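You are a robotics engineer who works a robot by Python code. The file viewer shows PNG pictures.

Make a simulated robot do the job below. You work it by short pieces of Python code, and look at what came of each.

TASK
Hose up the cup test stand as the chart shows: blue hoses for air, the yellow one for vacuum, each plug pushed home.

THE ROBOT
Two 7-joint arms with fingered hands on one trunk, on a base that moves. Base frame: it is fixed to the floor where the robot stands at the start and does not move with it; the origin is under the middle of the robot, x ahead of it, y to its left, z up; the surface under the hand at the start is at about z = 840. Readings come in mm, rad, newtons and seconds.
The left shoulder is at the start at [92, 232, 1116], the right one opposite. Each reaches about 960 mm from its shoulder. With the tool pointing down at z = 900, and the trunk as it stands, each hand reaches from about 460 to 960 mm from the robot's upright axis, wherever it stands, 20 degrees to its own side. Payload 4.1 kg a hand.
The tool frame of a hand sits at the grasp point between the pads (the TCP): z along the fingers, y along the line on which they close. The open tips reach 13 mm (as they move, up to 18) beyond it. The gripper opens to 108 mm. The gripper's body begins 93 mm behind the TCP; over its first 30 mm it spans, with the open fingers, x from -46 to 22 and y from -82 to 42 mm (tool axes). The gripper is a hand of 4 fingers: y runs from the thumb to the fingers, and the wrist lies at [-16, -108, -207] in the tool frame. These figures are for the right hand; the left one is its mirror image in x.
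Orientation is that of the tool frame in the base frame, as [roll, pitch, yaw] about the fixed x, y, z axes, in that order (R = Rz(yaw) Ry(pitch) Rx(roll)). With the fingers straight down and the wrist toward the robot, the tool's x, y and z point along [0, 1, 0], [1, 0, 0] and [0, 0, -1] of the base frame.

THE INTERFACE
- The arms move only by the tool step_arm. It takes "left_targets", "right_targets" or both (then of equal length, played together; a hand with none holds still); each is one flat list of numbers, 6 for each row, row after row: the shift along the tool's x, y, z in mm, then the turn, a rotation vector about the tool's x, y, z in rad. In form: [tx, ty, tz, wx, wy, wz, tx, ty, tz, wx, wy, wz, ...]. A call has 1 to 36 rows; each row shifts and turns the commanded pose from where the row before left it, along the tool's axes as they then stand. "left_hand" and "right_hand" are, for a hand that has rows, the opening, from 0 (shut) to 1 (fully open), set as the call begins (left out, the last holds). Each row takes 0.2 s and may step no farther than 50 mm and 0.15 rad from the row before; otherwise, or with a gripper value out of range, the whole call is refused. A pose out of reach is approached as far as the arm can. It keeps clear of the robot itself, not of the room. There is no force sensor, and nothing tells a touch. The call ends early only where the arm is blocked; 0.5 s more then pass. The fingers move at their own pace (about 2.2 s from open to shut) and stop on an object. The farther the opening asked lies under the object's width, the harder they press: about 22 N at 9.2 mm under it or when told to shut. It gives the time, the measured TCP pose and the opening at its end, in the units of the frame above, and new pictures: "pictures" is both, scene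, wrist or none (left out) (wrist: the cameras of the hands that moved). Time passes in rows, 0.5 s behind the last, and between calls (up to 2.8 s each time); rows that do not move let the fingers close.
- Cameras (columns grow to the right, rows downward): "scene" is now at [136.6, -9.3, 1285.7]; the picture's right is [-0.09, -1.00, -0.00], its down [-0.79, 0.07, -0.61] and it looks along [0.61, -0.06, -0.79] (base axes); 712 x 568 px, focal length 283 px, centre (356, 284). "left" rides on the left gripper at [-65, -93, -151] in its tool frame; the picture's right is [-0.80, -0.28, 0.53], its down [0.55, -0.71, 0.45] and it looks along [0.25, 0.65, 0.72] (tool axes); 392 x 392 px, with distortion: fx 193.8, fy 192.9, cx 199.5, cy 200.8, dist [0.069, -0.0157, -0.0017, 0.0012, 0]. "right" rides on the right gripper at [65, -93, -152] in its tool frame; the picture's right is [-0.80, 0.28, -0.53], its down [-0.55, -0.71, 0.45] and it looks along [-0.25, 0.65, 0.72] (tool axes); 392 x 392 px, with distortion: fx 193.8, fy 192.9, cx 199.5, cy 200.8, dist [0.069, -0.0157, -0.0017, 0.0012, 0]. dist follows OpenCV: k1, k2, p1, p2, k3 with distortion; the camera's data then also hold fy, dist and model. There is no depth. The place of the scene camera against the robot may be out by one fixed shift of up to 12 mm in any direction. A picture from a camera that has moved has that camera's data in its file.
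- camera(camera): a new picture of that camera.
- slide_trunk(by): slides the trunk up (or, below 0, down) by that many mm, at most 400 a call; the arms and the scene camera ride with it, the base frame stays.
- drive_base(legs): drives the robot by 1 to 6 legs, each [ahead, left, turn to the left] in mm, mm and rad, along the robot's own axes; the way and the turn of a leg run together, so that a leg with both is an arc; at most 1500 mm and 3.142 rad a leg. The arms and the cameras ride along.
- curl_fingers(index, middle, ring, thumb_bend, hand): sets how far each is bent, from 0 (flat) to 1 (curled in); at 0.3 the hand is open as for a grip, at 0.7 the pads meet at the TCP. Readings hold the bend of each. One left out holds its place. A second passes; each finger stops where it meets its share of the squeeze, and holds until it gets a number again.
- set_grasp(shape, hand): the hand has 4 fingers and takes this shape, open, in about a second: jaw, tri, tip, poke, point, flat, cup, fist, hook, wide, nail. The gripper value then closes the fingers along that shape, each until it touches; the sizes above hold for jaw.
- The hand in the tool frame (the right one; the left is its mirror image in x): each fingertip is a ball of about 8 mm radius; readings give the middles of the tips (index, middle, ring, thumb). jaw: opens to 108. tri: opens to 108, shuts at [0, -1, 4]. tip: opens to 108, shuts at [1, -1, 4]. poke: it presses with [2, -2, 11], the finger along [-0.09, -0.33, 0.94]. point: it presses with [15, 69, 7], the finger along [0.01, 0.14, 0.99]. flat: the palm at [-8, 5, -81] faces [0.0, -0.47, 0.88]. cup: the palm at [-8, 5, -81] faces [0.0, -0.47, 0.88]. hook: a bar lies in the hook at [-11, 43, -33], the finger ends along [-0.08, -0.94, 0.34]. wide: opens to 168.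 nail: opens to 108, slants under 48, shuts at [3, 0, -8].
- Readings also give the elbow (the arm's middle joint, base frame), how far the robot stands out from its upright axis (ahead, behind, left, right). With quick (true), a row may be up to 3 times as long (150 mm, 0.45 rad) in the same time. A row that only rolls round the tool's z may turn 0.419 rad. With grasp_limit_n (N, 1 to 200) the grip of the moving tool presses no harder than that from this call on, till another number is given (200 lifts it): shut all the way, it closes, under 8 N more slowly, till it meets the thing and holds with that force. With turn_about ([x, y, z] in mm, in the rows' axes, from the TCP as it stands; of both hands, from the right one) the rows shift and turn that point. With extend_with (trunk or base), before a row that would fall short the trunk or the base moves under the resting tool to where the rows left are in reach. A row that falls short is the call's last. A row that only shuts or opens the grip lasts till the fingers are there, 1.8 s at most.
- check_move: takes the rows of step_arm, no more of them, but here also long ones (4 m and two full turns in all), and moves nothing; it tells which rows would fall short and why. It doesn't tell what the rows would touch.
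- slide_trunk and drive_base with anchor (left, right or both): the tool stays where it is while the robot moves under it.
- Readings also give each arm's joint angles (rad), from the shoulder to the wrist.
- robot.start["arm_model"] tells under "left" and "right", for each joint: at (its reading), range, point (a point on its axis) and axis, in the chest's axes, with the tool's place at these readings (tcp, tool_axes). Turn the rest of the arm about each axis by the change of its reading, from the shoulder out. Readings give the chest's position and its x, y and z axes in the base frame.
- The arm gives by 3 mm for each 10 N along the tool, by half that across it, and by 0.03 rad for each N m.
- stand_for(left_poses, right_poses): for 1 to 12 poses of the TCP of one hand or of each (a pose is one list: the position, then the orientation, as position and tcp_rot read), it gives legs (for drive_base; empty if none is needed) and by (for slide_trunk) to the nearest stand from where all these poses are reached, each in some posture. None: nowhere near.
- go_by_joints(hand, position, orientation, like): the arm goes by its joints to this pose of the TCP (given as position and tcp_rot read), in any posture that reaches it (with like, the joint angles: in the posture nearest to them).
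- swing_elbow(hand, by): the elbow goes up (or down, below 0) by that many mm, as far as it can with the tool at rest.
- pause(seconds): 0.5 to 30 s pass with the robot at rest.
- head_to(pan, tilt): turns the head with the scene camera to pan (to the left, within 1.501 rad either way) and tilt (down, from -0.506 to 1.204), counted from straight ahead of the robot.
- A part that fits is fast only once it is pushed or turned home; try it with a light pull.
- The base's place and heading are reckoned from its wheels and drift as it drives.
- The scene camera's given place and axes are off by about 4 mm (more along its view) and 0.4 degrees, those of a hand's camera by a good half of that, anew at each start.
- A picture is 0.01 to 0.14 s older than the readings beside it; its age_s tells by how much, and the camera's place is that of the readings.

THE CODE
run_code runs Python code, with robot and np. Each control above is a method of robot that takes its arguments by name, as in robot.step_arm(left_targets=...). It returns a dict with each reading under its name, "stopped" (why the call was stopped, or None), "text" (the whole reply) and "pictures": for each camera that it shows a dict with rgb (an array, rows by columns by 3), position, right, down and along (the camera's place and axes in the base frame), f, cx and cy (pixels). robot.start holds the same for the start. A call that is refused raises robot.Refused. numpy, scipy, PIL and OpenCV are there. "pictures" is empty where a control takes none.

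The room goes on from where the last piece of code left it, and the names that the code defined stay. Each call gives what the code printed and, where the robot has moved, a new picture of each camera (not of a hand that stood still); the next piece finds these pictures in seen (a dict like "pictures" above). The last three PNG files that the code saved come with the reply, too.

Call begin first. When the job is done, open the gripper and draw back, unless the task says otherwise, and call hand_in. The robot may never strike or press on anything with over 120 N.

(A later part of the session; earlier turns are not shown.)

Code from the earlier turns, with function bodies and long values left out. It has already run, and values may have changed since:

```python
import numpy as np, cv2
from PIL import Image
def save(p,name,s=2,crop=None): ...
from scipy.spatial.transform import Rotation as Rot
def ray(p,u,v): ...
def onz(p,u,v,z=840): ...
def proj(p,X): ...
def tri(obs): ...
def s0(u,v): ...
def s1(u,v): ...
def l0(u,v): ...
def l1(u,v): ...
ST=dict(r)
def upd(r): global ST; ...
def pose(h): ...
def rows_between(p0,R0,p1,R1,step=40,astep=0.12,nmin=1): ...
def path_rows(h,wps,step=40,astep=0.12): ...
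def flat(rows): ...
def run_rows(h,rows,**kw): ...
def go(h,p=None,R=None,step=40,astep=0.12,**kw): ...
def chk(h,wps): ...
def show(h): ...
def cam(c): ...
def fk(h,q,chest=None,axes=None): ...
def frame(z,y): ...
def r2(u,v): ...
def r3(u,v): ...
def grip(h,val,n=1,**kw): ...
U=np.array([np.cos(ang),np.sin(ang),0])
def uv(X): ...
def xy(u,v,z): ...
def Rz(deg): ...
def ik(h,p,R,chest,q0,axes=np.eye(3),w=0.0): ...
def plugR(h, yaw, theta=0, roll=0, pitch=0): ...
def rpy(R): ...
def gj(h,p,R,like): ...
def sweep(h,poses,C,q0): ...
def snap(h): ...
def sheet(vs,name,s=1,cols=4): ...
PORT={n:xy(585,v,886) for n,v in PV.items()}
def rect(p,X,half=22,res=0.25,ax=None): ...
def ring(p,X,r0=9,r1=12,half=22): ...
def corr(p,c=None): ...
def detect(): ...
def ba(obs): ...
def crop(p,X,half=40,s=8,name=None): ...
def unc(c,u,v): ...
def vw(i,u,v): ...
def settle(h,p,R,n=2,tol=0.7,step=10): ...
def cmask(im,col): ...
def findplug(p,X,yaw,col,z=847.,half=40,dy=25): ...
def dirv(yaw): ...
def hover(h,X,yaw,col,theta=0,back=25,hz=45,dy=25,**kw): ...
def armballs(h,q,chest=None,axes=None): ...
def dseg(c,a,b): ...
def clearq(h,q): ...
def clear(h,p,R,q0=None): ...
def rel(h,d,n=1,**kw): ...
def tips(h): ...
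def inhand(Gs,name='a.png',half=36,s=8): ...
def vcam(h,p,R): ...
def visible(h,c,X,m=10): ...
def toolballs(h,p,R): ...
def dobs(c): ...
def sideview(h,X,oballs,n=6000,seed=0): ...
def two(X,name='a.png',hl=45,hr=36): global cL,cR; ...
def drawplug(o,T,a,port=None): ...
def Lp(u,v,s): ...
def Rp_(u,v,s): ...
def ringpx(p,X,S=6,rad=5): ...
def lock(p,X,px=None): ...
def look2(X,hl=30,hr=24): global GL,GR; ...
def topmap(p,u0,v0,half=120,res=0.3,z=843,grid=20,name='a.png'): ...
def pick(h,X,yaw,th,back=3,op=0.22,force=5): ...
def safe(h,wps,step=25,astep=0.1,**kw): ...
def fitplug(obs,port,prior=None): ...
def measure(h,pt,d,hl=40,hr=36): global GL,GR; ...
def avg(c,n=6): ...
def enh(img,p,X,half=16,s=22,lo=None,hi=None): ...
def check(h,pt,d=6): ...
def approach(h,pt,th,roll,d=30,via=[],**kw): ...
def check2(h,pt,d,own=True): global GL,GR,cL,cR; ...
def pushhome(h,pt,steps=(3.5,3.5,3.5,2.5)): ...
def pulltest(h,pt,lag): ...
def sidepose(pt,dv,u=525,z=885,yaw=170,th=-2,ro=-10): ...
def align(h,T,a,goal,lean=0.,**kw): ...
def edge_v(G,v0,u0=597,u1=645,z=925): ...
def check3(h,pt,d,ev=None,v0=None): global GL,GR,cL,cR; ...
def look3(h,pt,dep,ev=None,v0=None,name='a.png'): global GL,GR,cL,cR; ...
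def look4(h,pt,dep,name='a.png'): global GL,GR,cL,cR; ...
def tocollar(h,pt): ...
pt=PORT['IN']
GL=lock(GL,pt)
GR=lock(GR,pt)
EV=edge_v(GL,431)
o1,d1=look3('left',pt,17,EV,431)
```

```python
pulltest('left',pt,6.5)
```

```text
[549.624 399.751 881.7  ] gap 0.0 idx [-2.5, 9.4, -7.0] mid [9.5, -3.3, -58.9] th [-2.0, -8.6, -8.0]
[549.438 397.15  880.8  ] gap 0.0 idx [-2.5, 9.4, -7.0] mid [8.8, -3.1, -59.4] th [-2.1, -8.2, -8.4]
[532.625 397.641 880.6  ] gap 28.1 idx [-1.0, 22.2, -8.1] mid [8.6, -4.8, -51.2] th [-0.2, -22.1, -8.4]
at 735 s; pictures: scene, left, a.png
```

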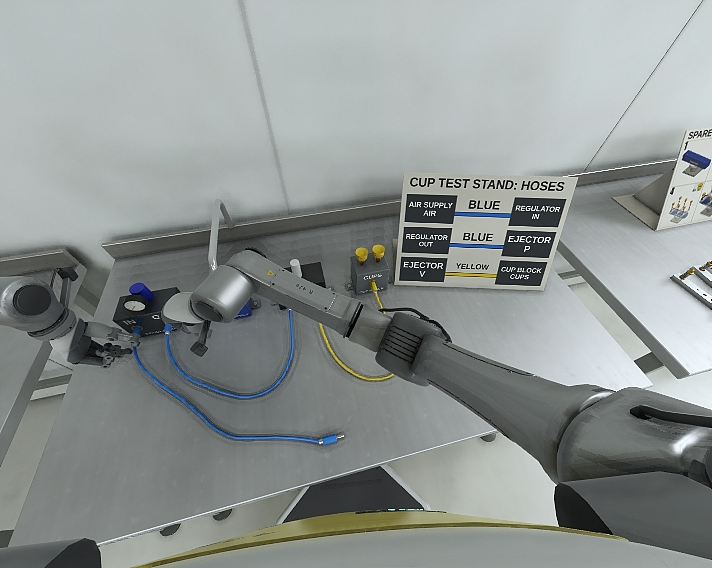

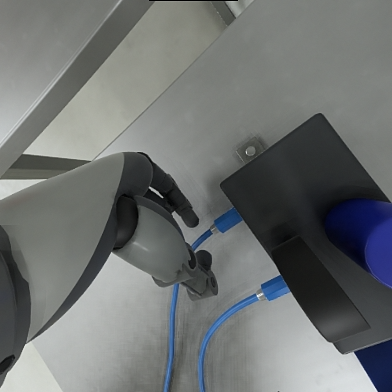

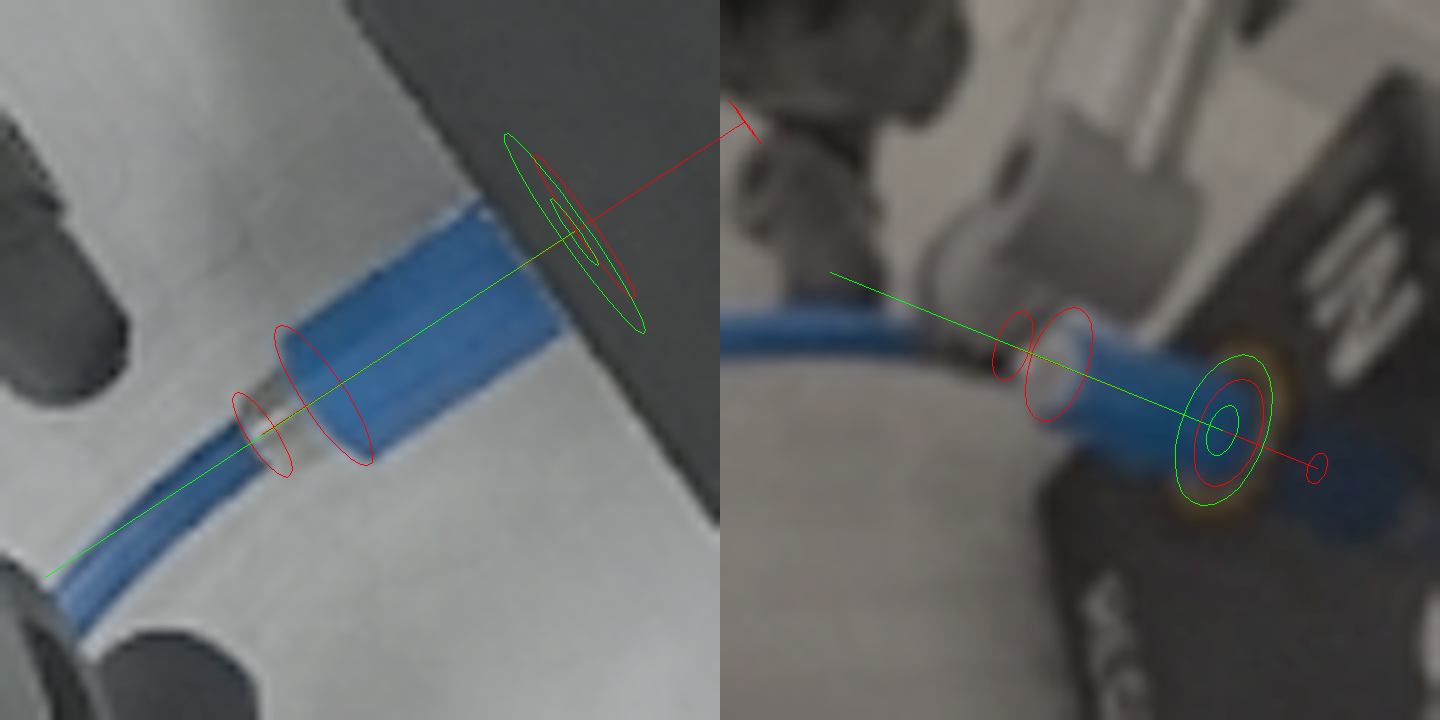

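```python
p,R=pose('left');print(safe('left',[(p-40*R[:,2]-10*U,R),(xy(470,420,985),plugR('left',10,10,25))],step=18))
p,R=pose('right');wps=[(p+xy(-15,0,35),R),(xy(440,100,980),plugR('right',178,0,-8)),(xy(380,-20,960),plugR('right',225,8,0))]
print(chk('right',wps)[:100]);print(safe('right',wps,step=25))
S=cam('scene');topmap(S,380,160,half=330,res=0.6,grid=50)
for (u,v) in[(320,60),(330,110),(340,70),(320,140)]:
    out=[]
    for yaw in(-60,-45,-30,-15):
        Xc=xy(u,v,847);R=plugR('left',yaw,24,0)
        t=chk('left',[(xy(430,220,950),plugR('left',0,15,10)),(Xc-30*dirv(yaw)+[0,0,45],R),(Xc+[0,0,-7],R)])
        out.append((yaw,'ok' if t.startswith('every') else t[28:90]))
    print(u,v,out)
```

```text
left [522.455 423.629 911.2  ] [ 1.23  1.62 -2.    1.62 -1.23  0.76 -1.41] gap 28.1 [(72, 'palm', 'reg'), (83, 'palm', 'gauge')]
left [472.521 419.667 985.   ] [ 1.43  1.84 -1.95  2.08 -1.86  1.   -0.67] gap 27.7 [(149, 'palm', 'gauge'), (159, 'palm', 'gauge')]
True
every row is in reach
right fingertips at the last pose, as now bent (base frame): [[369.0, 41.0, 96
right [510.422 253.135 942.7  ] [ 0.75 -0.17 -0.77  1.39 -2.62  1.11  3.03] gap 4.3 [(87, 'palm', 'pipe1'), (89, 'palm', 'pipe2')]
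right [438.954 101.028 980.3  ] [ 0.72  0.22 -0.78  1.79 -2.14  1.27  2.8 ] gap 4.3 [(129, 'elbow', 'table'), (158, 'fore', 'cups')]
right [380.554 -20.474 959.8  ] [ 0.82  0.36 -0.9   1.66 -1.61  1.64  2.07] gap 4.3 [(114, 'fore', 'cups'), (116, 'fore', 'cups')]
True
320 60 [(-60, "row 3 (row 3: the arm would meet the robot's body; short by 36"), (-45, "row 2, 3 (row 2: the arm would meet the robot's body; short by"), (-30, "row 2, 3 (row 2: the arm would meet the robot's body; short by"), (-15, "row 2 (row 2: the arm would meet the robot's body; short by 41")]
330 110 [(-60, 'row 2, 3 (row 2: joint 3, 4 at its end (1 is at the shoulder);'), (-45, "row 2 (row 2: the arm would meet the robot's body; short by 27"), (-30, "row 2, 3 (row 2: the arm would meet the robot's body; short by"), (-15, "row 2 (row 2: the arm would meet the robot's body; short by 31")]
340 70 [(-60, 'ok'), (-45, "row 2 (row 2: the arm would meet the robot's body; short by 33"), (-30, "row 2 (row 2: the arm would meet the robot's body; short by 30"), (-15, 'row 3 (row 3: the arm would meet the other arm; short by 20.0 ')]
320 140 [(-60, 'row 2, 3, 4 (row 2: joint 3, 4 at its end (1 is at the shoulde'), (-45, 'row 2 (row 2: joint 3, 4 at its end (1 is at the shoulder); sh'), (-30, "row 2, 3 (row 2: the arm would meet the robot's body; short by"), (-15, "row 2, 3 (row 2: the arm would meet the robot's body; short by")]
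at 743 s; pictures: scene, right, left, a.png
```

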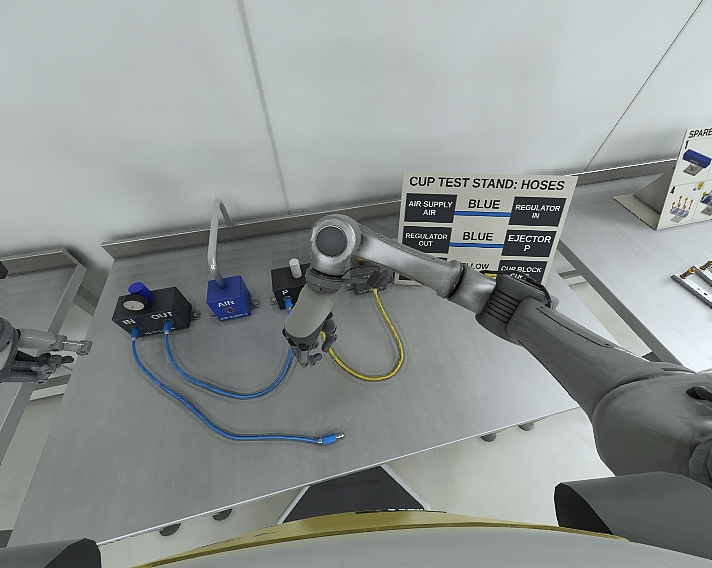

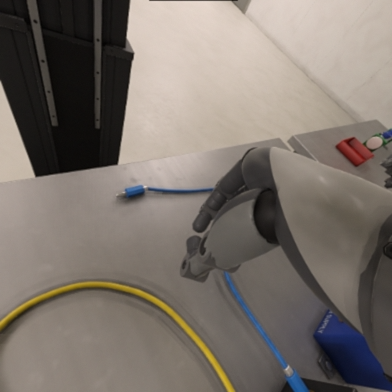

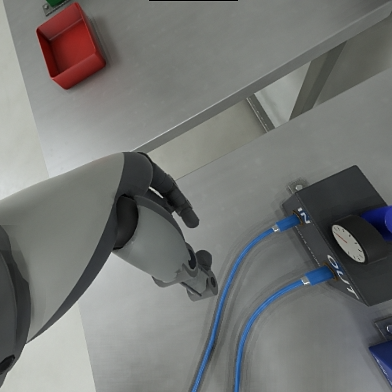

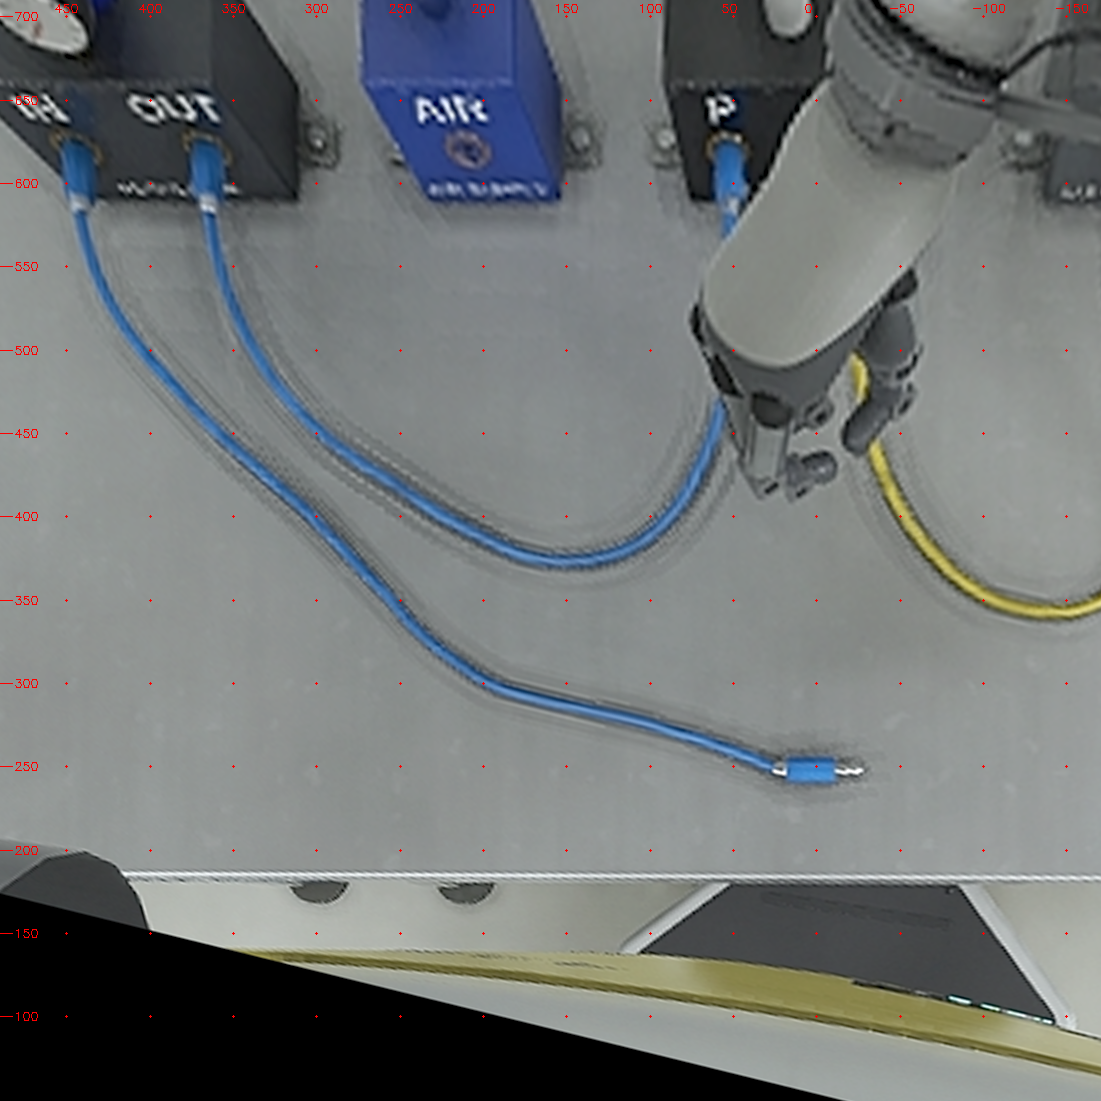

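```python
r=upd(robot.swing_elbow(hand='right',by=200));show('right');print(clearq('right',ST['right_joint angles']))
X=xy(249,-3,847)
wps=[(xy(300,0,930),plugR('right',255,15,0)),(X+xy(0,28,55),plugR('right',278,15,0))]
t=chk('right',wps);print(t[:100])
if t.startswith('every'):
    print(safe('right',wps,step=30,right_hand=0.25))
    Xc,yw=hover('right',X,278,'b',theta=15,back=32)
```

```text
right p [380.4  35.1 959.7] rpy [-3.141 -0.145 -2.352] gap 4.3 q [1.396, 0.571, -1.705, 1.702, -0.983, 0.93, 1.873] elb [462.6, -322.9, 1274.8] chest [5.0, 2.0, 1303.1]
[(114, 'fore', 'cups'), (133, 'fore', 'cups'), (152, 'fore', 'cups')]
every row is in reach
right fingertips at the last pose, as now bent (base frame): [[231.0, 59.0, 91
right [299.4     0.754 929.   ] [ 1.42  0.3  -1.78  1.65 -1.01  1.16  1.7 ] gap 26.9 [(128, 'fore', 'sil'), (138, 'palm', 'table')]
right [249.638  25.683 903.   ] [ 1.44  0.07 -1.84  1.6  -1.09  1.26  1.54] gap 26.9 [(111, 'palm', 'table'), (132, 'palm', 'table')]
True
plug [248.395  -3.668 847.   ] 277.0
at 749 s; pictures: scene, right, a.png
```

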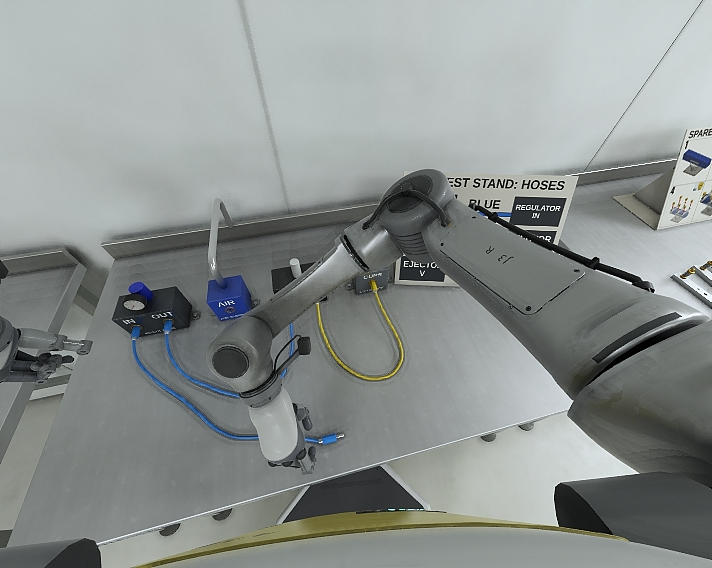

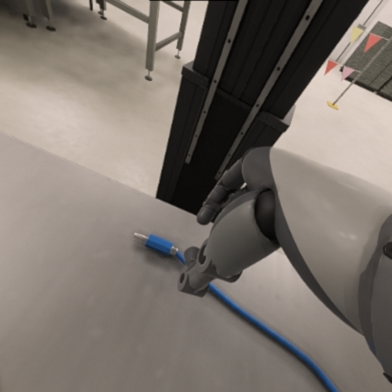

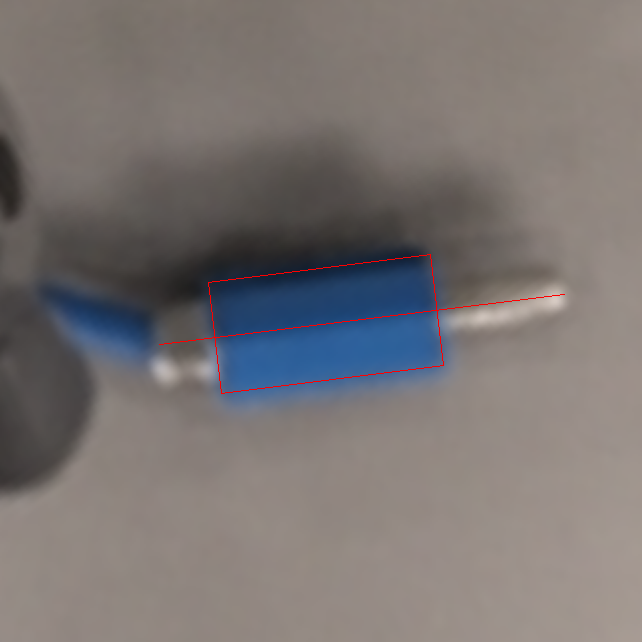

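```python
pick('right',Xc,yw,15)
R2=plugR('right',340,15,0)
wps=[(xy(290,55,880),plugR('right',298,15,0)),(xy(370,115,892),plugR('right',322,15,0)),(xy(462,148,880),R2),(xy(462,148,842),R2)]
print(chk('right',wps)[:300]);print([clear('right',*w) for w in wps])
for yaw in(-40,-20,0):
    Xt=xy(462,148,847);R=plugR('left',yaw,24,0)
    print(yaw,clear('left',Xt,R))
```

```text
[248.463  -1.044 846.   ] [247.309  -2.077 840.5  ] gap 24.4 idx [1.8, 18.6, -7.4] mid [-8.5, -4.2, -50.9] th [-0.1, -20.2, -8.9]
[247.522  -2.008 840.3  ] gap 10.6 idx [1.8, 12.9, -8.0] mid [-9.7, -3.4, -59.9] th [0.5, -13.1, -9.2]
[246.884  -2.216 862.6  ] gap 10.1 idx [2.2, 13.1, -6.5] mid [-9.0, -4.3, -58.2] th [0.5, -13.1, -9.2]
right hand would fall short: row 3, 4 (row 3: the arm would meet the robot's body; short by 77.0 mm and 0.244 rad; the last pose is in reach with the trunk moved by -150.0 mm; with extend_with the robot looks for a place from which the rows are in reach)
right fingertips at the last pose, as now ben
[([(86, 'palm', 'table'), (107, 'palm', 'table'), (144, 'flange', 'table')], np.float64(0.0), np.float64(0.31)), ([(98, 'palm', 'table'), (119, 'palm', 'table'), (126, 'fore', 'pipe1')], np.float64(0.0), np.float64(0.09)), ([(83, 'cam', 'pipe1'), (83, 'cam', 'pipe2'), (86, 'palm', 'table')], np.float64(0.067), np.float64(0.0)), ([(48, 'palm', 'table'), (70, 'cam', 'pipe1'), (74, 'cam', 'pipe2')], np.float64(0.115), np.float64(0.0))]
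-40 ([(46, 'palm', 'table'), (66, 'palm', 'table'), (100, 'flange', 'table')], np.float64(0.0), np.float64(0.02))
-20 ([(46, 'palm', 'table'), (66, 'palm', 'table'), (100, 'flange', 'table')], np.float64(0.0), np.float64(0.15))
0 ([(46, 'palm', 'table'), (66, 'palm', 'table'), (100, 'flange', 'table')], np.float64(0.0), np.float64(0.15))
at 756 s; pictures: scene, right, a.png
```

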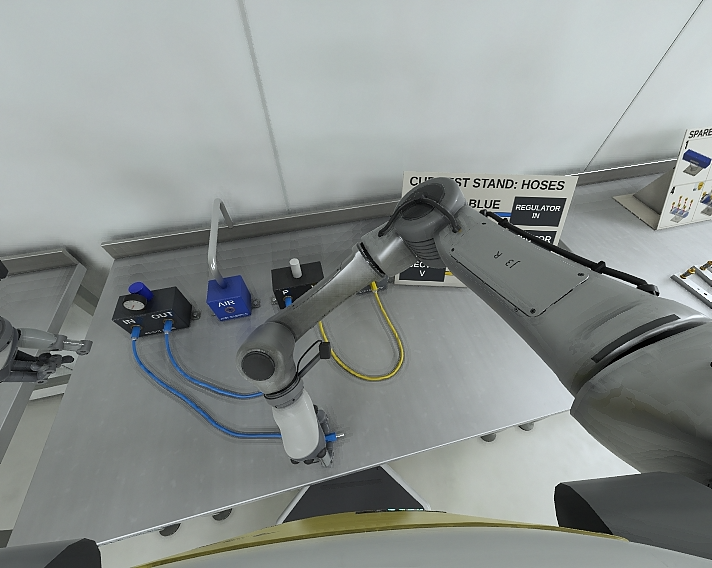

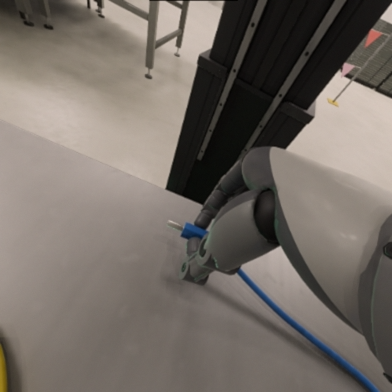

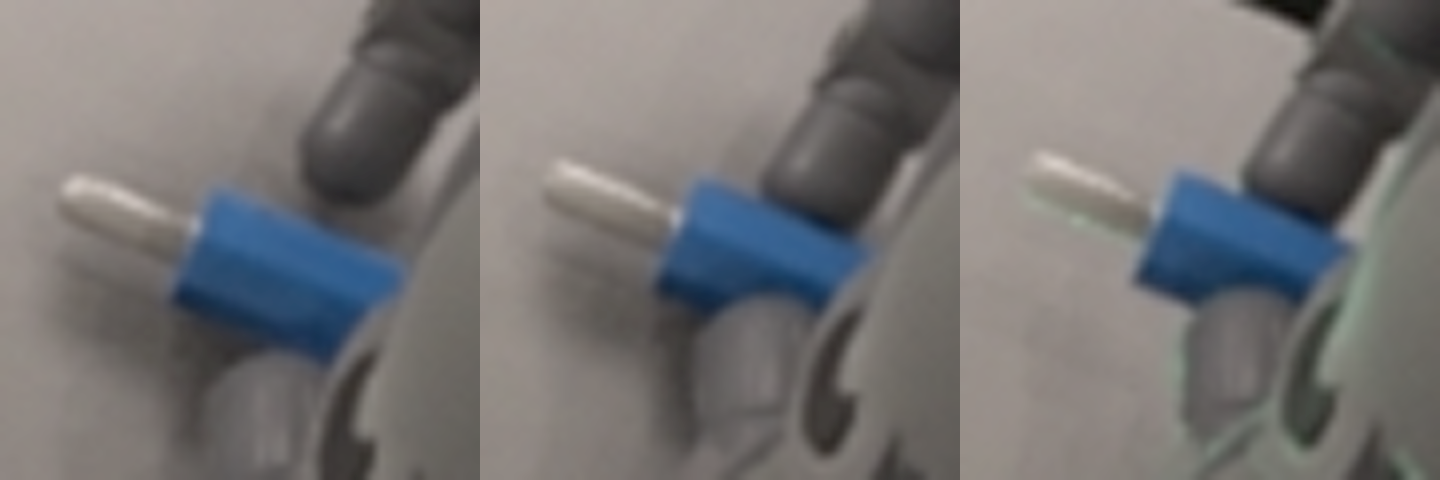

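```python
grip('right',0.0,n=1,grasp_limit_n=8)
R2=plugR('right',315,15,0)
wps=[(xy(310,10,864),plugR('right',295,15,0)),(xy(385,18,860),R2),(xy(385,18,841.5),R2)]
t=chk('right',wps);print(t[:200])
if t.startswith('every'):
    print(safe('right',wps,step=10,astep=0.06))
    print(tips('right'))
    grip('right',0.16,n=3);grip('right',0.26,n=3);rel('right',[0,0,12],n=4);rel('right',[0,0,60],n=3)
    wps=[(xy(380,-120,950),plugR('right',270,10,0)),(xy(380,-300,960),plugR('right',225,5,0))]
    print(chk('right',wps)[:100]);print(safe('right',wps,step=30))
S=cam('scene');topmap(S,380,160,half=330,res=0.6,grid=50)
```

```text
every row is in reach
right fingertips at the last pose, as now bent (base frame): [[370.0, 66.0, 849.0], [365.0, 95.0, 895.0], [352.0, 110.0, 899.0], [387.0, 86.0, 850.0]]
right [311.084   9.928 863.7  ] [ 1.44  0.   -1.91  1.39 -1.14  1.42  1.18] gap 10.2 [(72, 'palm', 'table'), (93, 'palm', 'table')]
right [384.805  18.121 860.3  ] [ 1.39 -0.06 -1.8   1.18 -1.38  1.68  0.81] gap 10.9 [(69, 'palm', 'table'), (90, 'palm', 'table')]
right [384.544  17.048 841.9  ] [ 1.33 -0.07 -1.78  1.14 -1.46  1.7   0.8 ] gap 10.9 [(50, 'palm', 'table'), (71, 'palm', 'table')]
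True
[384.544  17.048 841.9  ] gap 10.9 idx [3.4, 12.9, -7.8] mid [-9.2, -3.2, -59.6] th [0.5, -13.1, -9.2]
every row is in reach
right fingertips at the last pose, as now bent (base frame): [[405.0, -225.0, 
right [ 379.578 -119.012  949.   ] [ 1.28  0.56 -1.56  1.62 -1.2   1.55  1.3 ] gap 26.5 [(98, 'fore', 'cups'), (115, 'fore', 'cups')]
right [ 382.272 -301.92   961.4  ] [ 1.04  1.19 -1.43  1.77 -1.06  1.28  1.39] gap 26.5 [(141, 'fore', 'chart'), (168, 'fore', 'chart')]
True
at 771 s; pictures: scene, right, a.png
```

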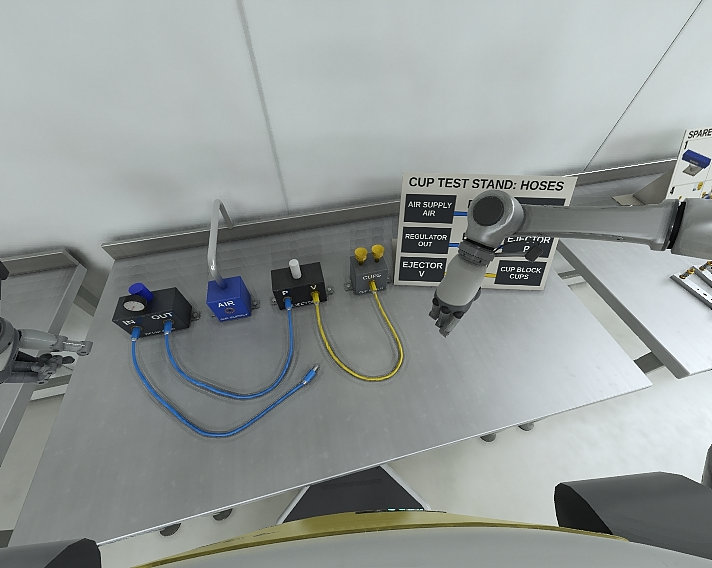

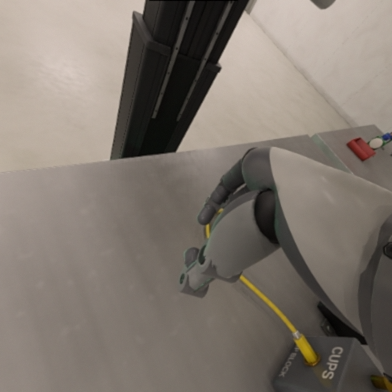

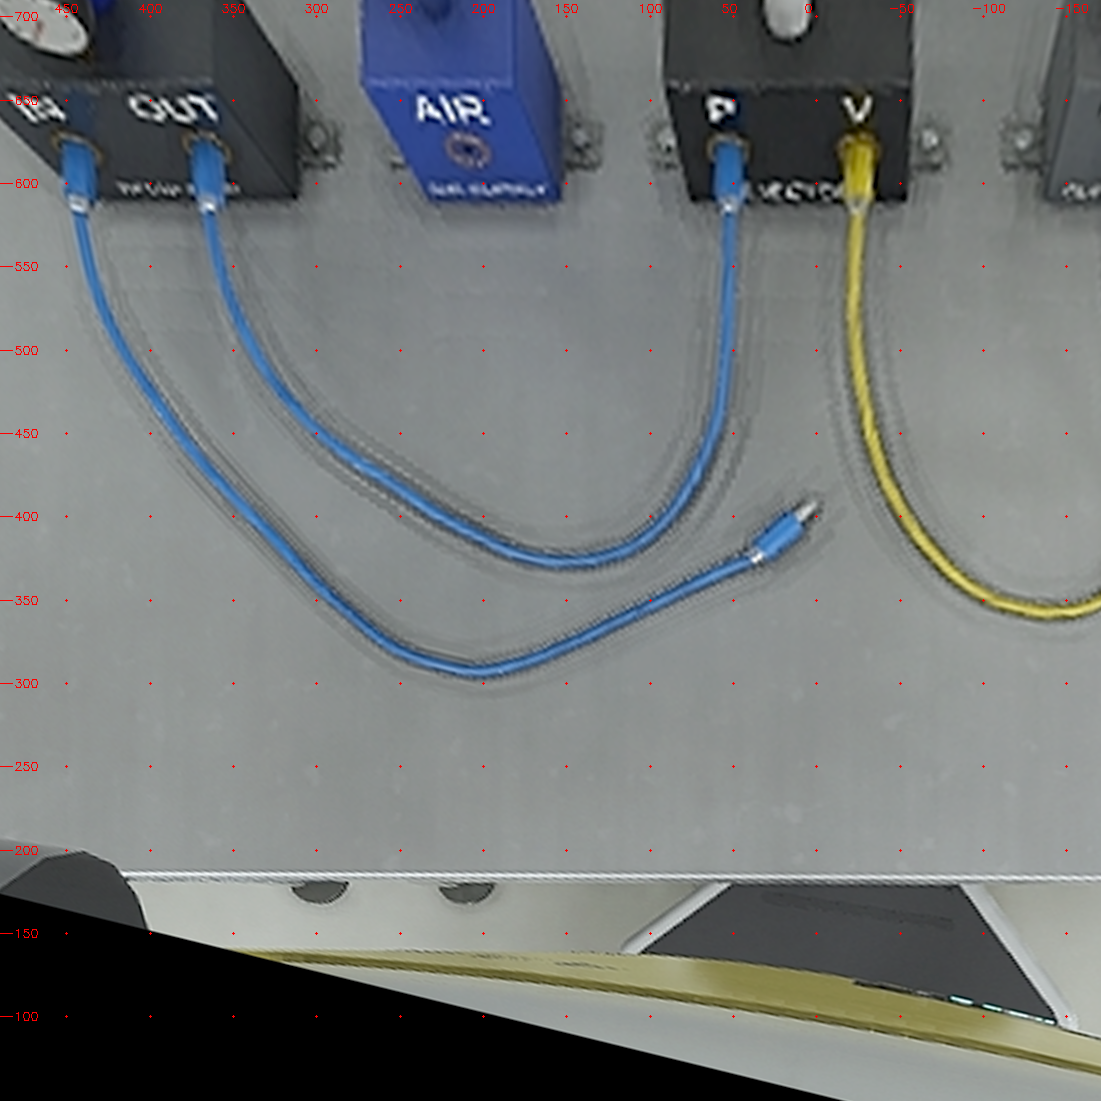

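```python
X=xy(388,19,847);R=plugR('left',-42,24,0)
wps=[(xy(450,200,960),plugR('left',-10,15,10)),(X-28*dirv(-42)+[0,0,50],R)]
t=chk('left',wps+[(X+[0,0,-7],R)]);print(t[:200])
if t.startswith('every'):
    print(safe('left',wps,step=30,left_hand=0.25))
    Xc,yw=hover('left',X,-42,'b',theta=24,back=28)
```

```text
every row is in reach
left fingertips at the last pose, as now bent (base frame): [[392.0, 93.0, 846.0], [355.0, 92.0, 882.0], [338.0, 103.0, 883.0], [362.0, 62.0, 847.0]]
left [449.661 199.73  957.3  ] [ 1.47  1.05 -1.89  2.35 -2.18  1.53  0.1 ] gap 27.7 [(162, 'palm', 'air'), (163, 'palm', 'table')]
left [369.46   39.929 899.5  ] [ 1.51  0.19 -2.13  2.31 -2.4   1.81  0.49] gap 27.7 [(101, 'palm', 'table'), (121, 'palm', 'table')]
True
plug [387.383  16.564 847.   ] -39.0
at 777 s; pictures: scene, left, a.png
```

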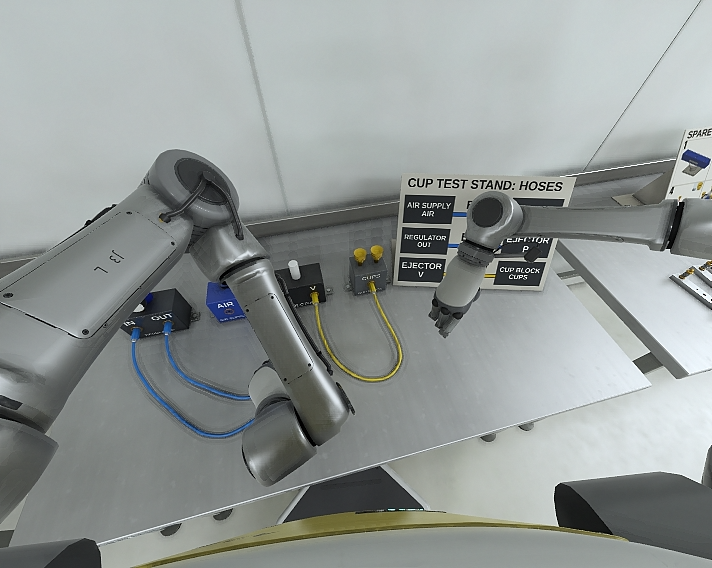

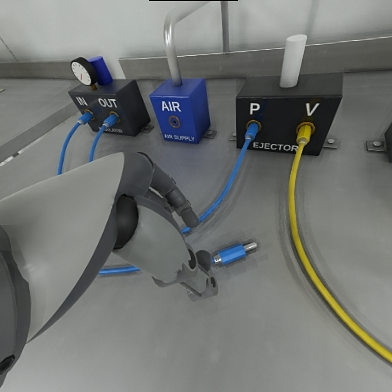

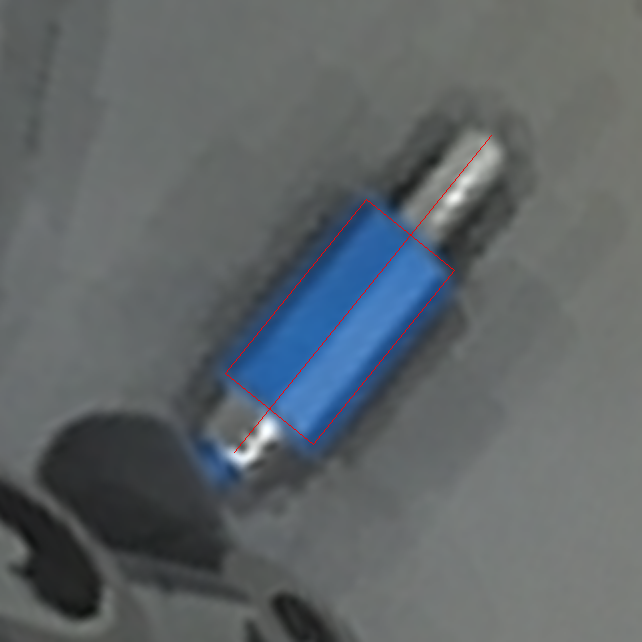

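```python
pick('left',Xc,yw,24,back=4.5)
pt=PORT['AIR']
via=[(xy(390,25,900),plugR('left',-35,24,0)),(xy(420,120,905),plugR('left',-12,22,10)),(xy(470,178,895),plugR('left',3,20,25))]
print(chk('left',via+[(xy(514,181,880),plugR('left',8.5,18,40))])[:300])
```

```text
[385.435  18.69  846.   ] [384.671  19.253 841.4  ] gap 23.1 idx [-2.3, 19.6, -7.1] mid [10.0, -3.7, -50.8] th [0.4, -20.2, -8.9]
[385.269  19.872 839.8  ] gap 12.0 idx [-2.1, 13.3, -8.1] mid [8.9, -4.1, -58.7] th [-1.2, -14.4, -9.5]
[385.161  18.472 864.9  ] gap 12.1 idx [-2.1, 13.3, -8.1] mid [8.9, -4.1, -58.7] th [-1.2, -14.4, -9.5]
every row is in reach
left fingertips at the last pose, as now bent (base frame): [[479.0, 271.0, 878.0], [450.0, 283.0, 923.0], [431.0, 280.0, 926.0], [481.0, 251.0, 896.0]]
at 784 s; pictures: scene, left, a.png
```

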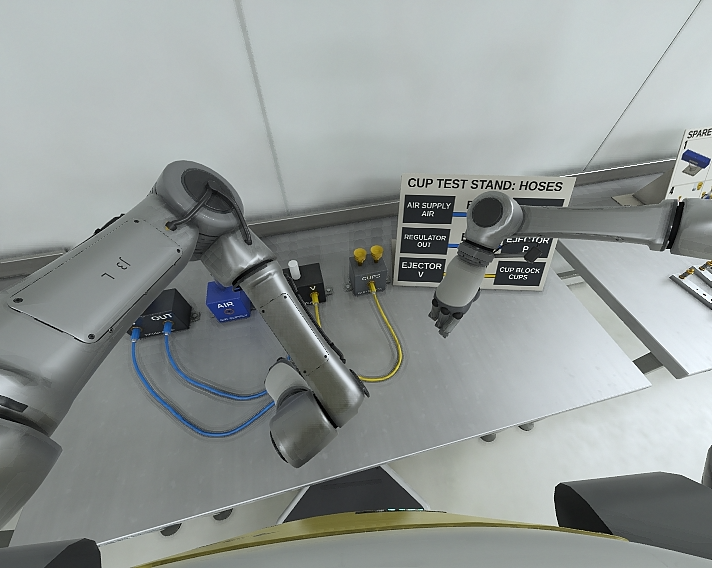

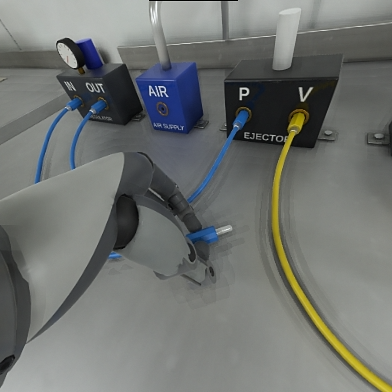

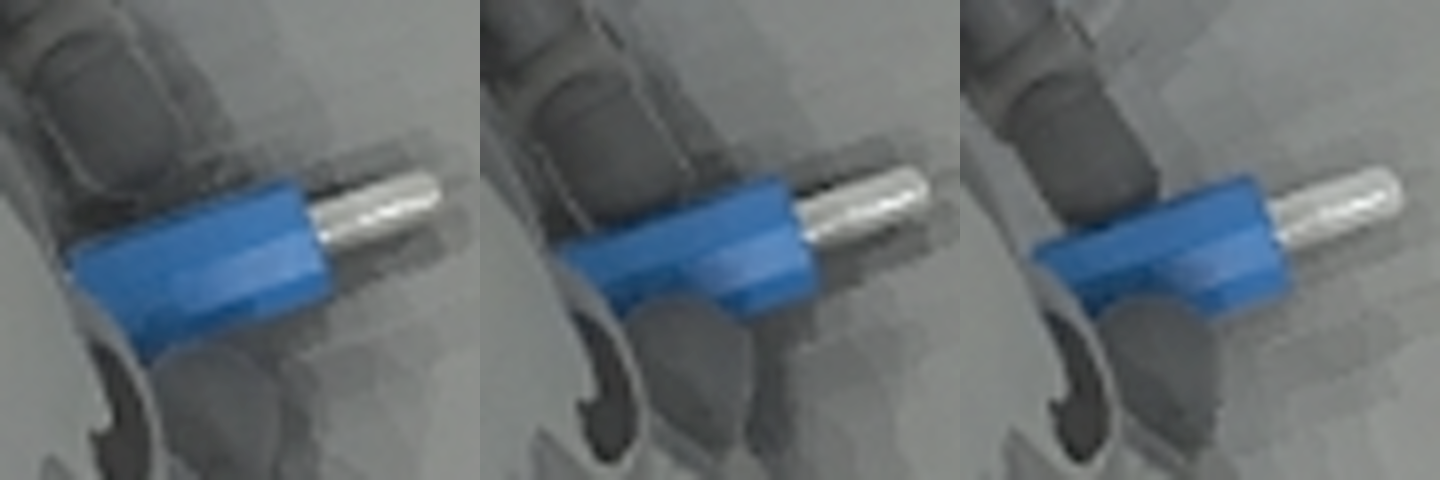

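```python
grip('left',0.0,n=1,grasp_limit_n=9)
o=approach('left',pt,19,40,d=38,via=via)
p,R=sidepose(pt,165,z=912,yaw=160)
wps=[(xy(440,-130,975),plugR('right',195,2,-5)),(p+xy(-20,-5,45),R),(p,R)]
t=chk('right',wps);print(t[:200])
if t.startswith('every'):
    print(safe('right',wps,step=25,right_hand=0.05));upd(robot.pause(seconds=0.5))
    o=measure('left',pt,36,hl=45,hr=36)
```

```text
left [389.162  26.975 900.6  ] [ 1.52  0.22 -2.06  2.22 -2.31  1.78  0.47] gap 12.0 [(102, 'palm', 'table'), (121, 'palm', 'table')]
left [419.062 119.471 903.   ] [ 1.47  0.59 -2.06  2.27 -2.28  1.57  0.57] gap 12.0 [(103, 'palm', 'table'), (131, 'palm', 'table')]
left [471.844 179.023 896.   ] [ 1.46  0.97 -2.06  2.2  -2.29  1.17  0.46] gap 12.0 [(87, 'palm', 'table'), (122, 'palm', 'air')]
left [513.734 181.256 879.3  ] [ 1.39  1.12 -2.03  2.06 -2.28  0.82  0.36] gap 11.6 [(57, 'palm', 'table'), (79, 'palm', 'air')]
[513.438 181.301 879.3  ] gap 10.4 idx [-1.8, 12.7, -6.7] mid [9.2, -2.5, -60.1] th [-0.2, -12.8, -8.9]
cam rel [ 177.351  234.796 -158.416] px [194.513 159.231] True True ([(45, 'palm', 'sil'), (57, 'palm', 'ej'), (76, 'palm', 'sil')], np.float64(0.0), np.float64(0.35))
every row is in reach
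right fingertips at the last pose, as now bent (base frame): [[524.0, 118.0, 921.0], [522.0, 84.0, 961.0], [536.0, 74.0, 969.0], [510.0, 78.0, 916.0]]
right [ 443.557 -127.968  973.1  ] [ 1.09  0.95 -1.42  1.8  -1.14  0.8   2.04] gap 5.8 [(125, 'palm', 'cups'), (126, 'palm', 'cups')]
right [503.959  14.368 957.   ] [ 0.7   0.45 -0.78  1.83 -2.21  1.07  3.01] gap 5.9 [(87, 'palm', 'sil'), (110, 'palm', 'ej')]
right [524.772  22.38  911.9  ] [ 0.56  0.31 -0.67  1.7  -2.29  1.1   2.79] gap 5.9 [(48, 'palm', 'sil'), (60, 'palm', 'ej')]
True
at 798 s; pictures: scene, right, left, a.png
```

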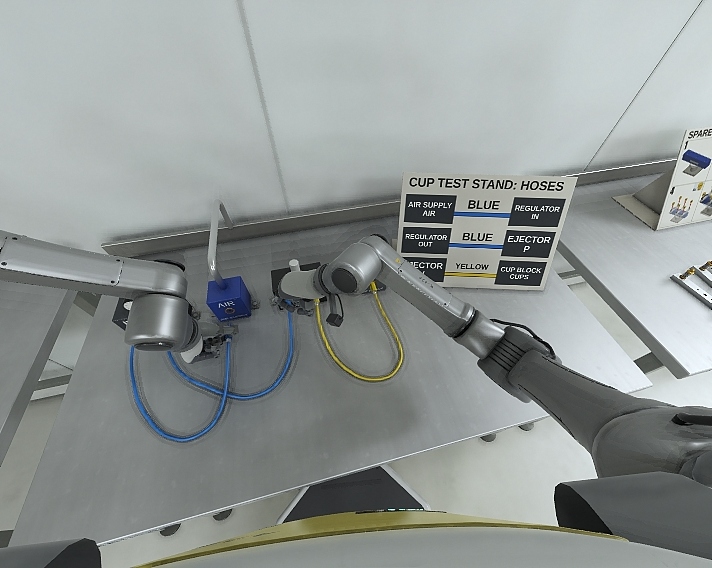

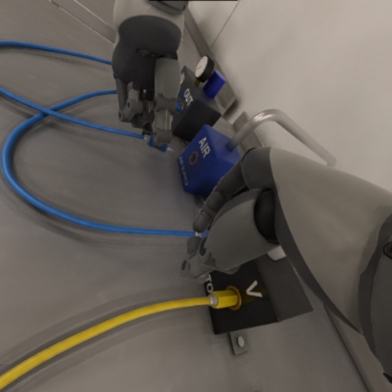

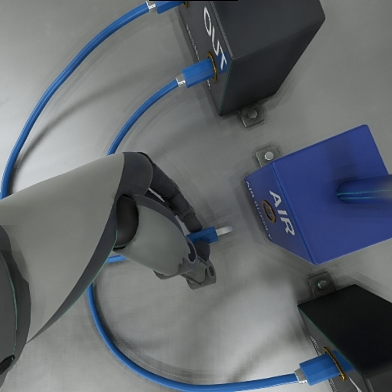

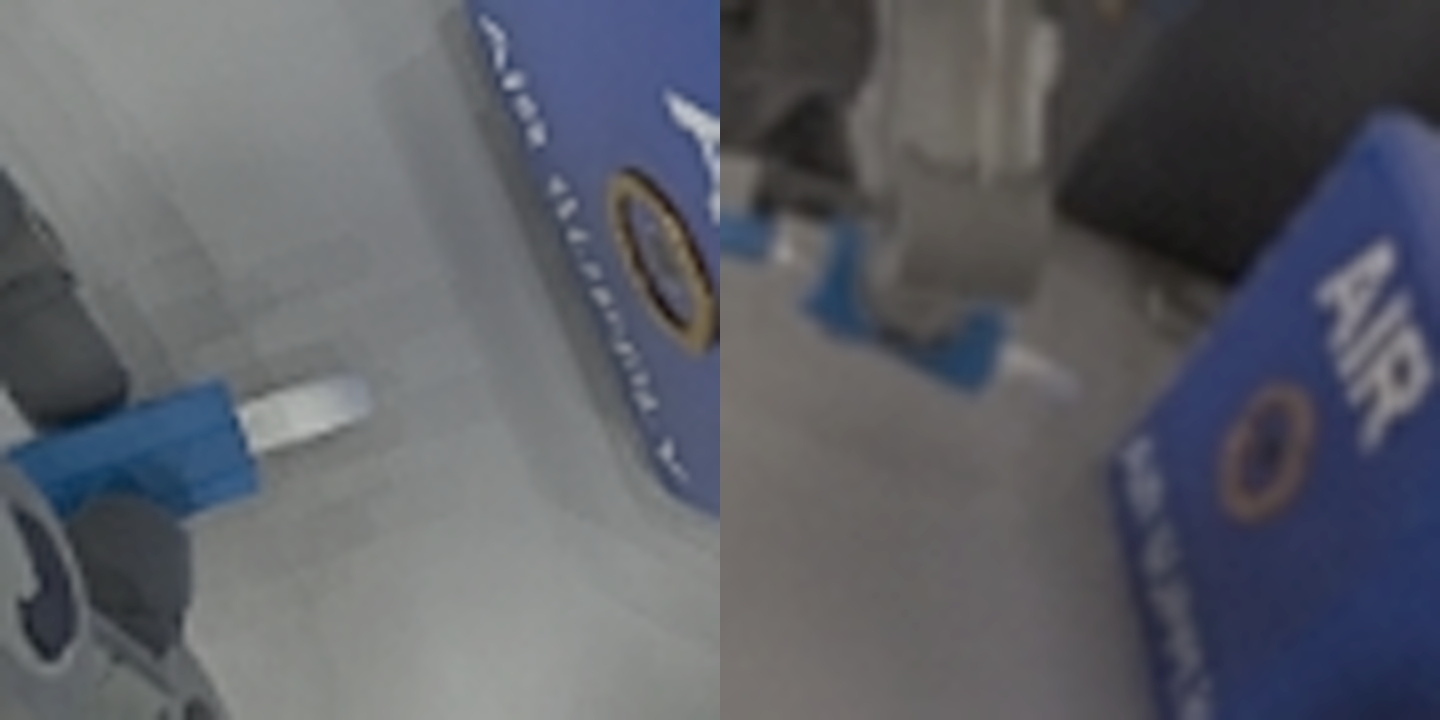

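```python
show('right');print(clearq('right',ST['right_joint angles']))
GL=lock(GL,pt);GR=lock(GR,pt)
T,a=fitplug([Lp(376,392,30),Lp(242,435,14),Lp(28,505,-14),Rp_(1080,390,30),Rp_(992,350,14),Rp_(822,272,-14),Rp_(772,247,-21)],pt)
Image.fromarray(drawplug(o,T,a,pt)).save('a.png')
p,R=pose('left');ax=np.cross(a,U);ang=np.arccos(a@U);dR=Rot.from_rotvec(ax/np.linalg.norm(ax)*(ang)).as_matrix()
for dep in(-10,12):print(dep,clear('left',pt+dep*U-dR@(T-p),dR@R))
```

```text
right p [515.7  97.5 911. ] rpy [2.972 0.041 2.782] gap 5.9 q [0.564, 0.309, -0.668, 1.698, -2.293, 1.1, 2.789] elb [305.6, -314.4, 1006.2] chest [4.9, 1.1, 1304.8]
[(48, 'palm', 'sil'), (61, 'palm', 'ej'), (79, 'palm', 'sil')]
lock shift px [0.333 0.667] 0.78
lock shift px [-0.833  0.333] 0.64
tip-port [-36.043  -2.418  -2.075] yaw,pitch [-3.53   0.424] ds 0.5 res [-0.1 -0.1  0.6 -0.2 -0.6  0.2  0.3  0.2  0.   0.  -0.3 -0.2 -0.   0.1  0.1] in hand [-32.979  -2.412   7.613] [-0.933 -0.054  0.357]
-10 ([(55, 'palm', 'table'), (57, 'palm', 'air'), (70, 'palm', 'reg')], np.float64(0.0), np.float64(0.53))
12 ([(35, 'palm', 'air'), (52, 'palm', 'reg'), (54, 'palm', 'air')], np.float64(0.0), np.float64(0.6))
at 798 s; pictures: a.png
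```

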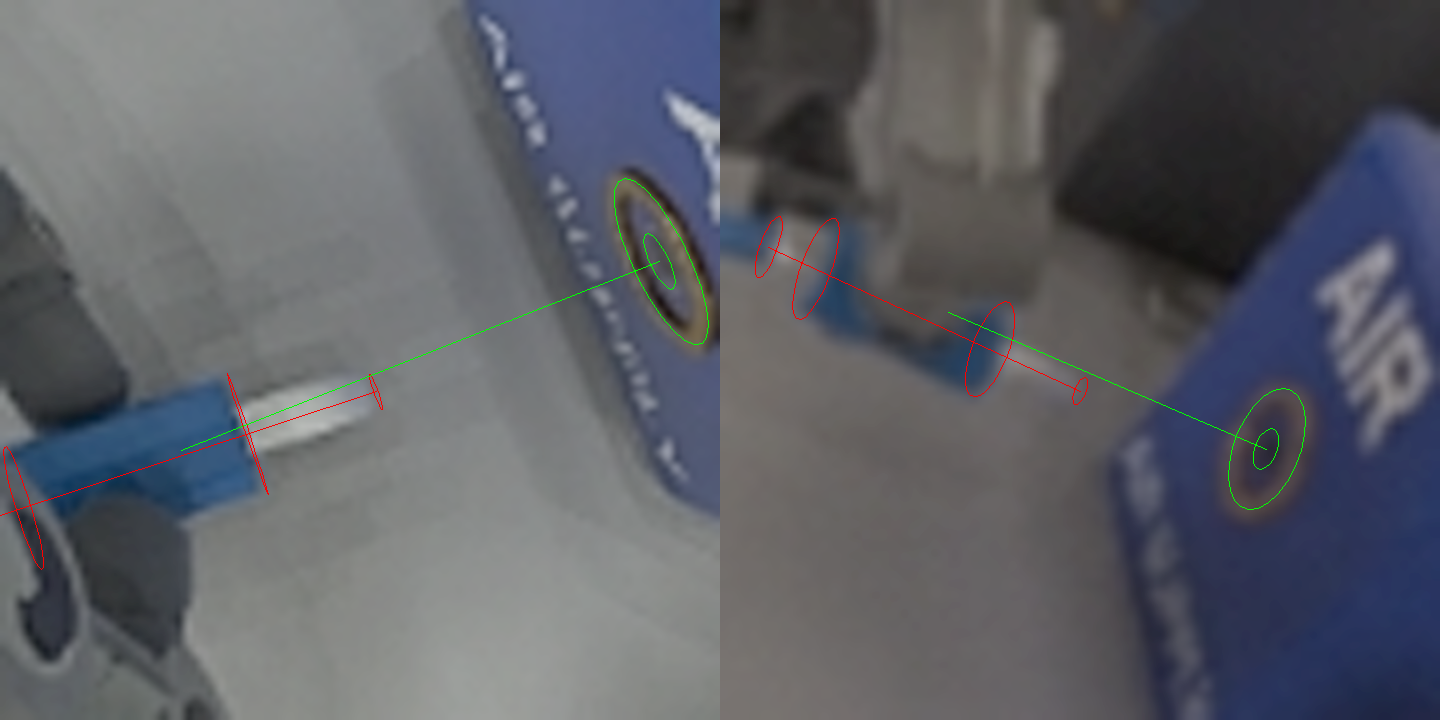

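```python
align('left',T,a,pt-11*U+[0,0,-0.8],lean=0.5);upd(robot.pause(seconds=0.5));print(tips('left'),clearq('left',ST['left_joint angles']))
o=check2('left',pt,11)
```

```text
[538.31  180.617 879.1  ] gap 10.5 idx [-1.8, 12.7, -6.7] mid [8.9, -4.7, -60.6] th [-0.2, -12.8, -8.9] [(57, 'palm', 'table'), (59, 'palm', 'air'), (73, 'palm', 'reg')]
lock shift px [0.833 1.5  ] 0.76
lock shift px [-0.833  0.667] 0.81
at 800 s; pictures: scene, left, a.png
```

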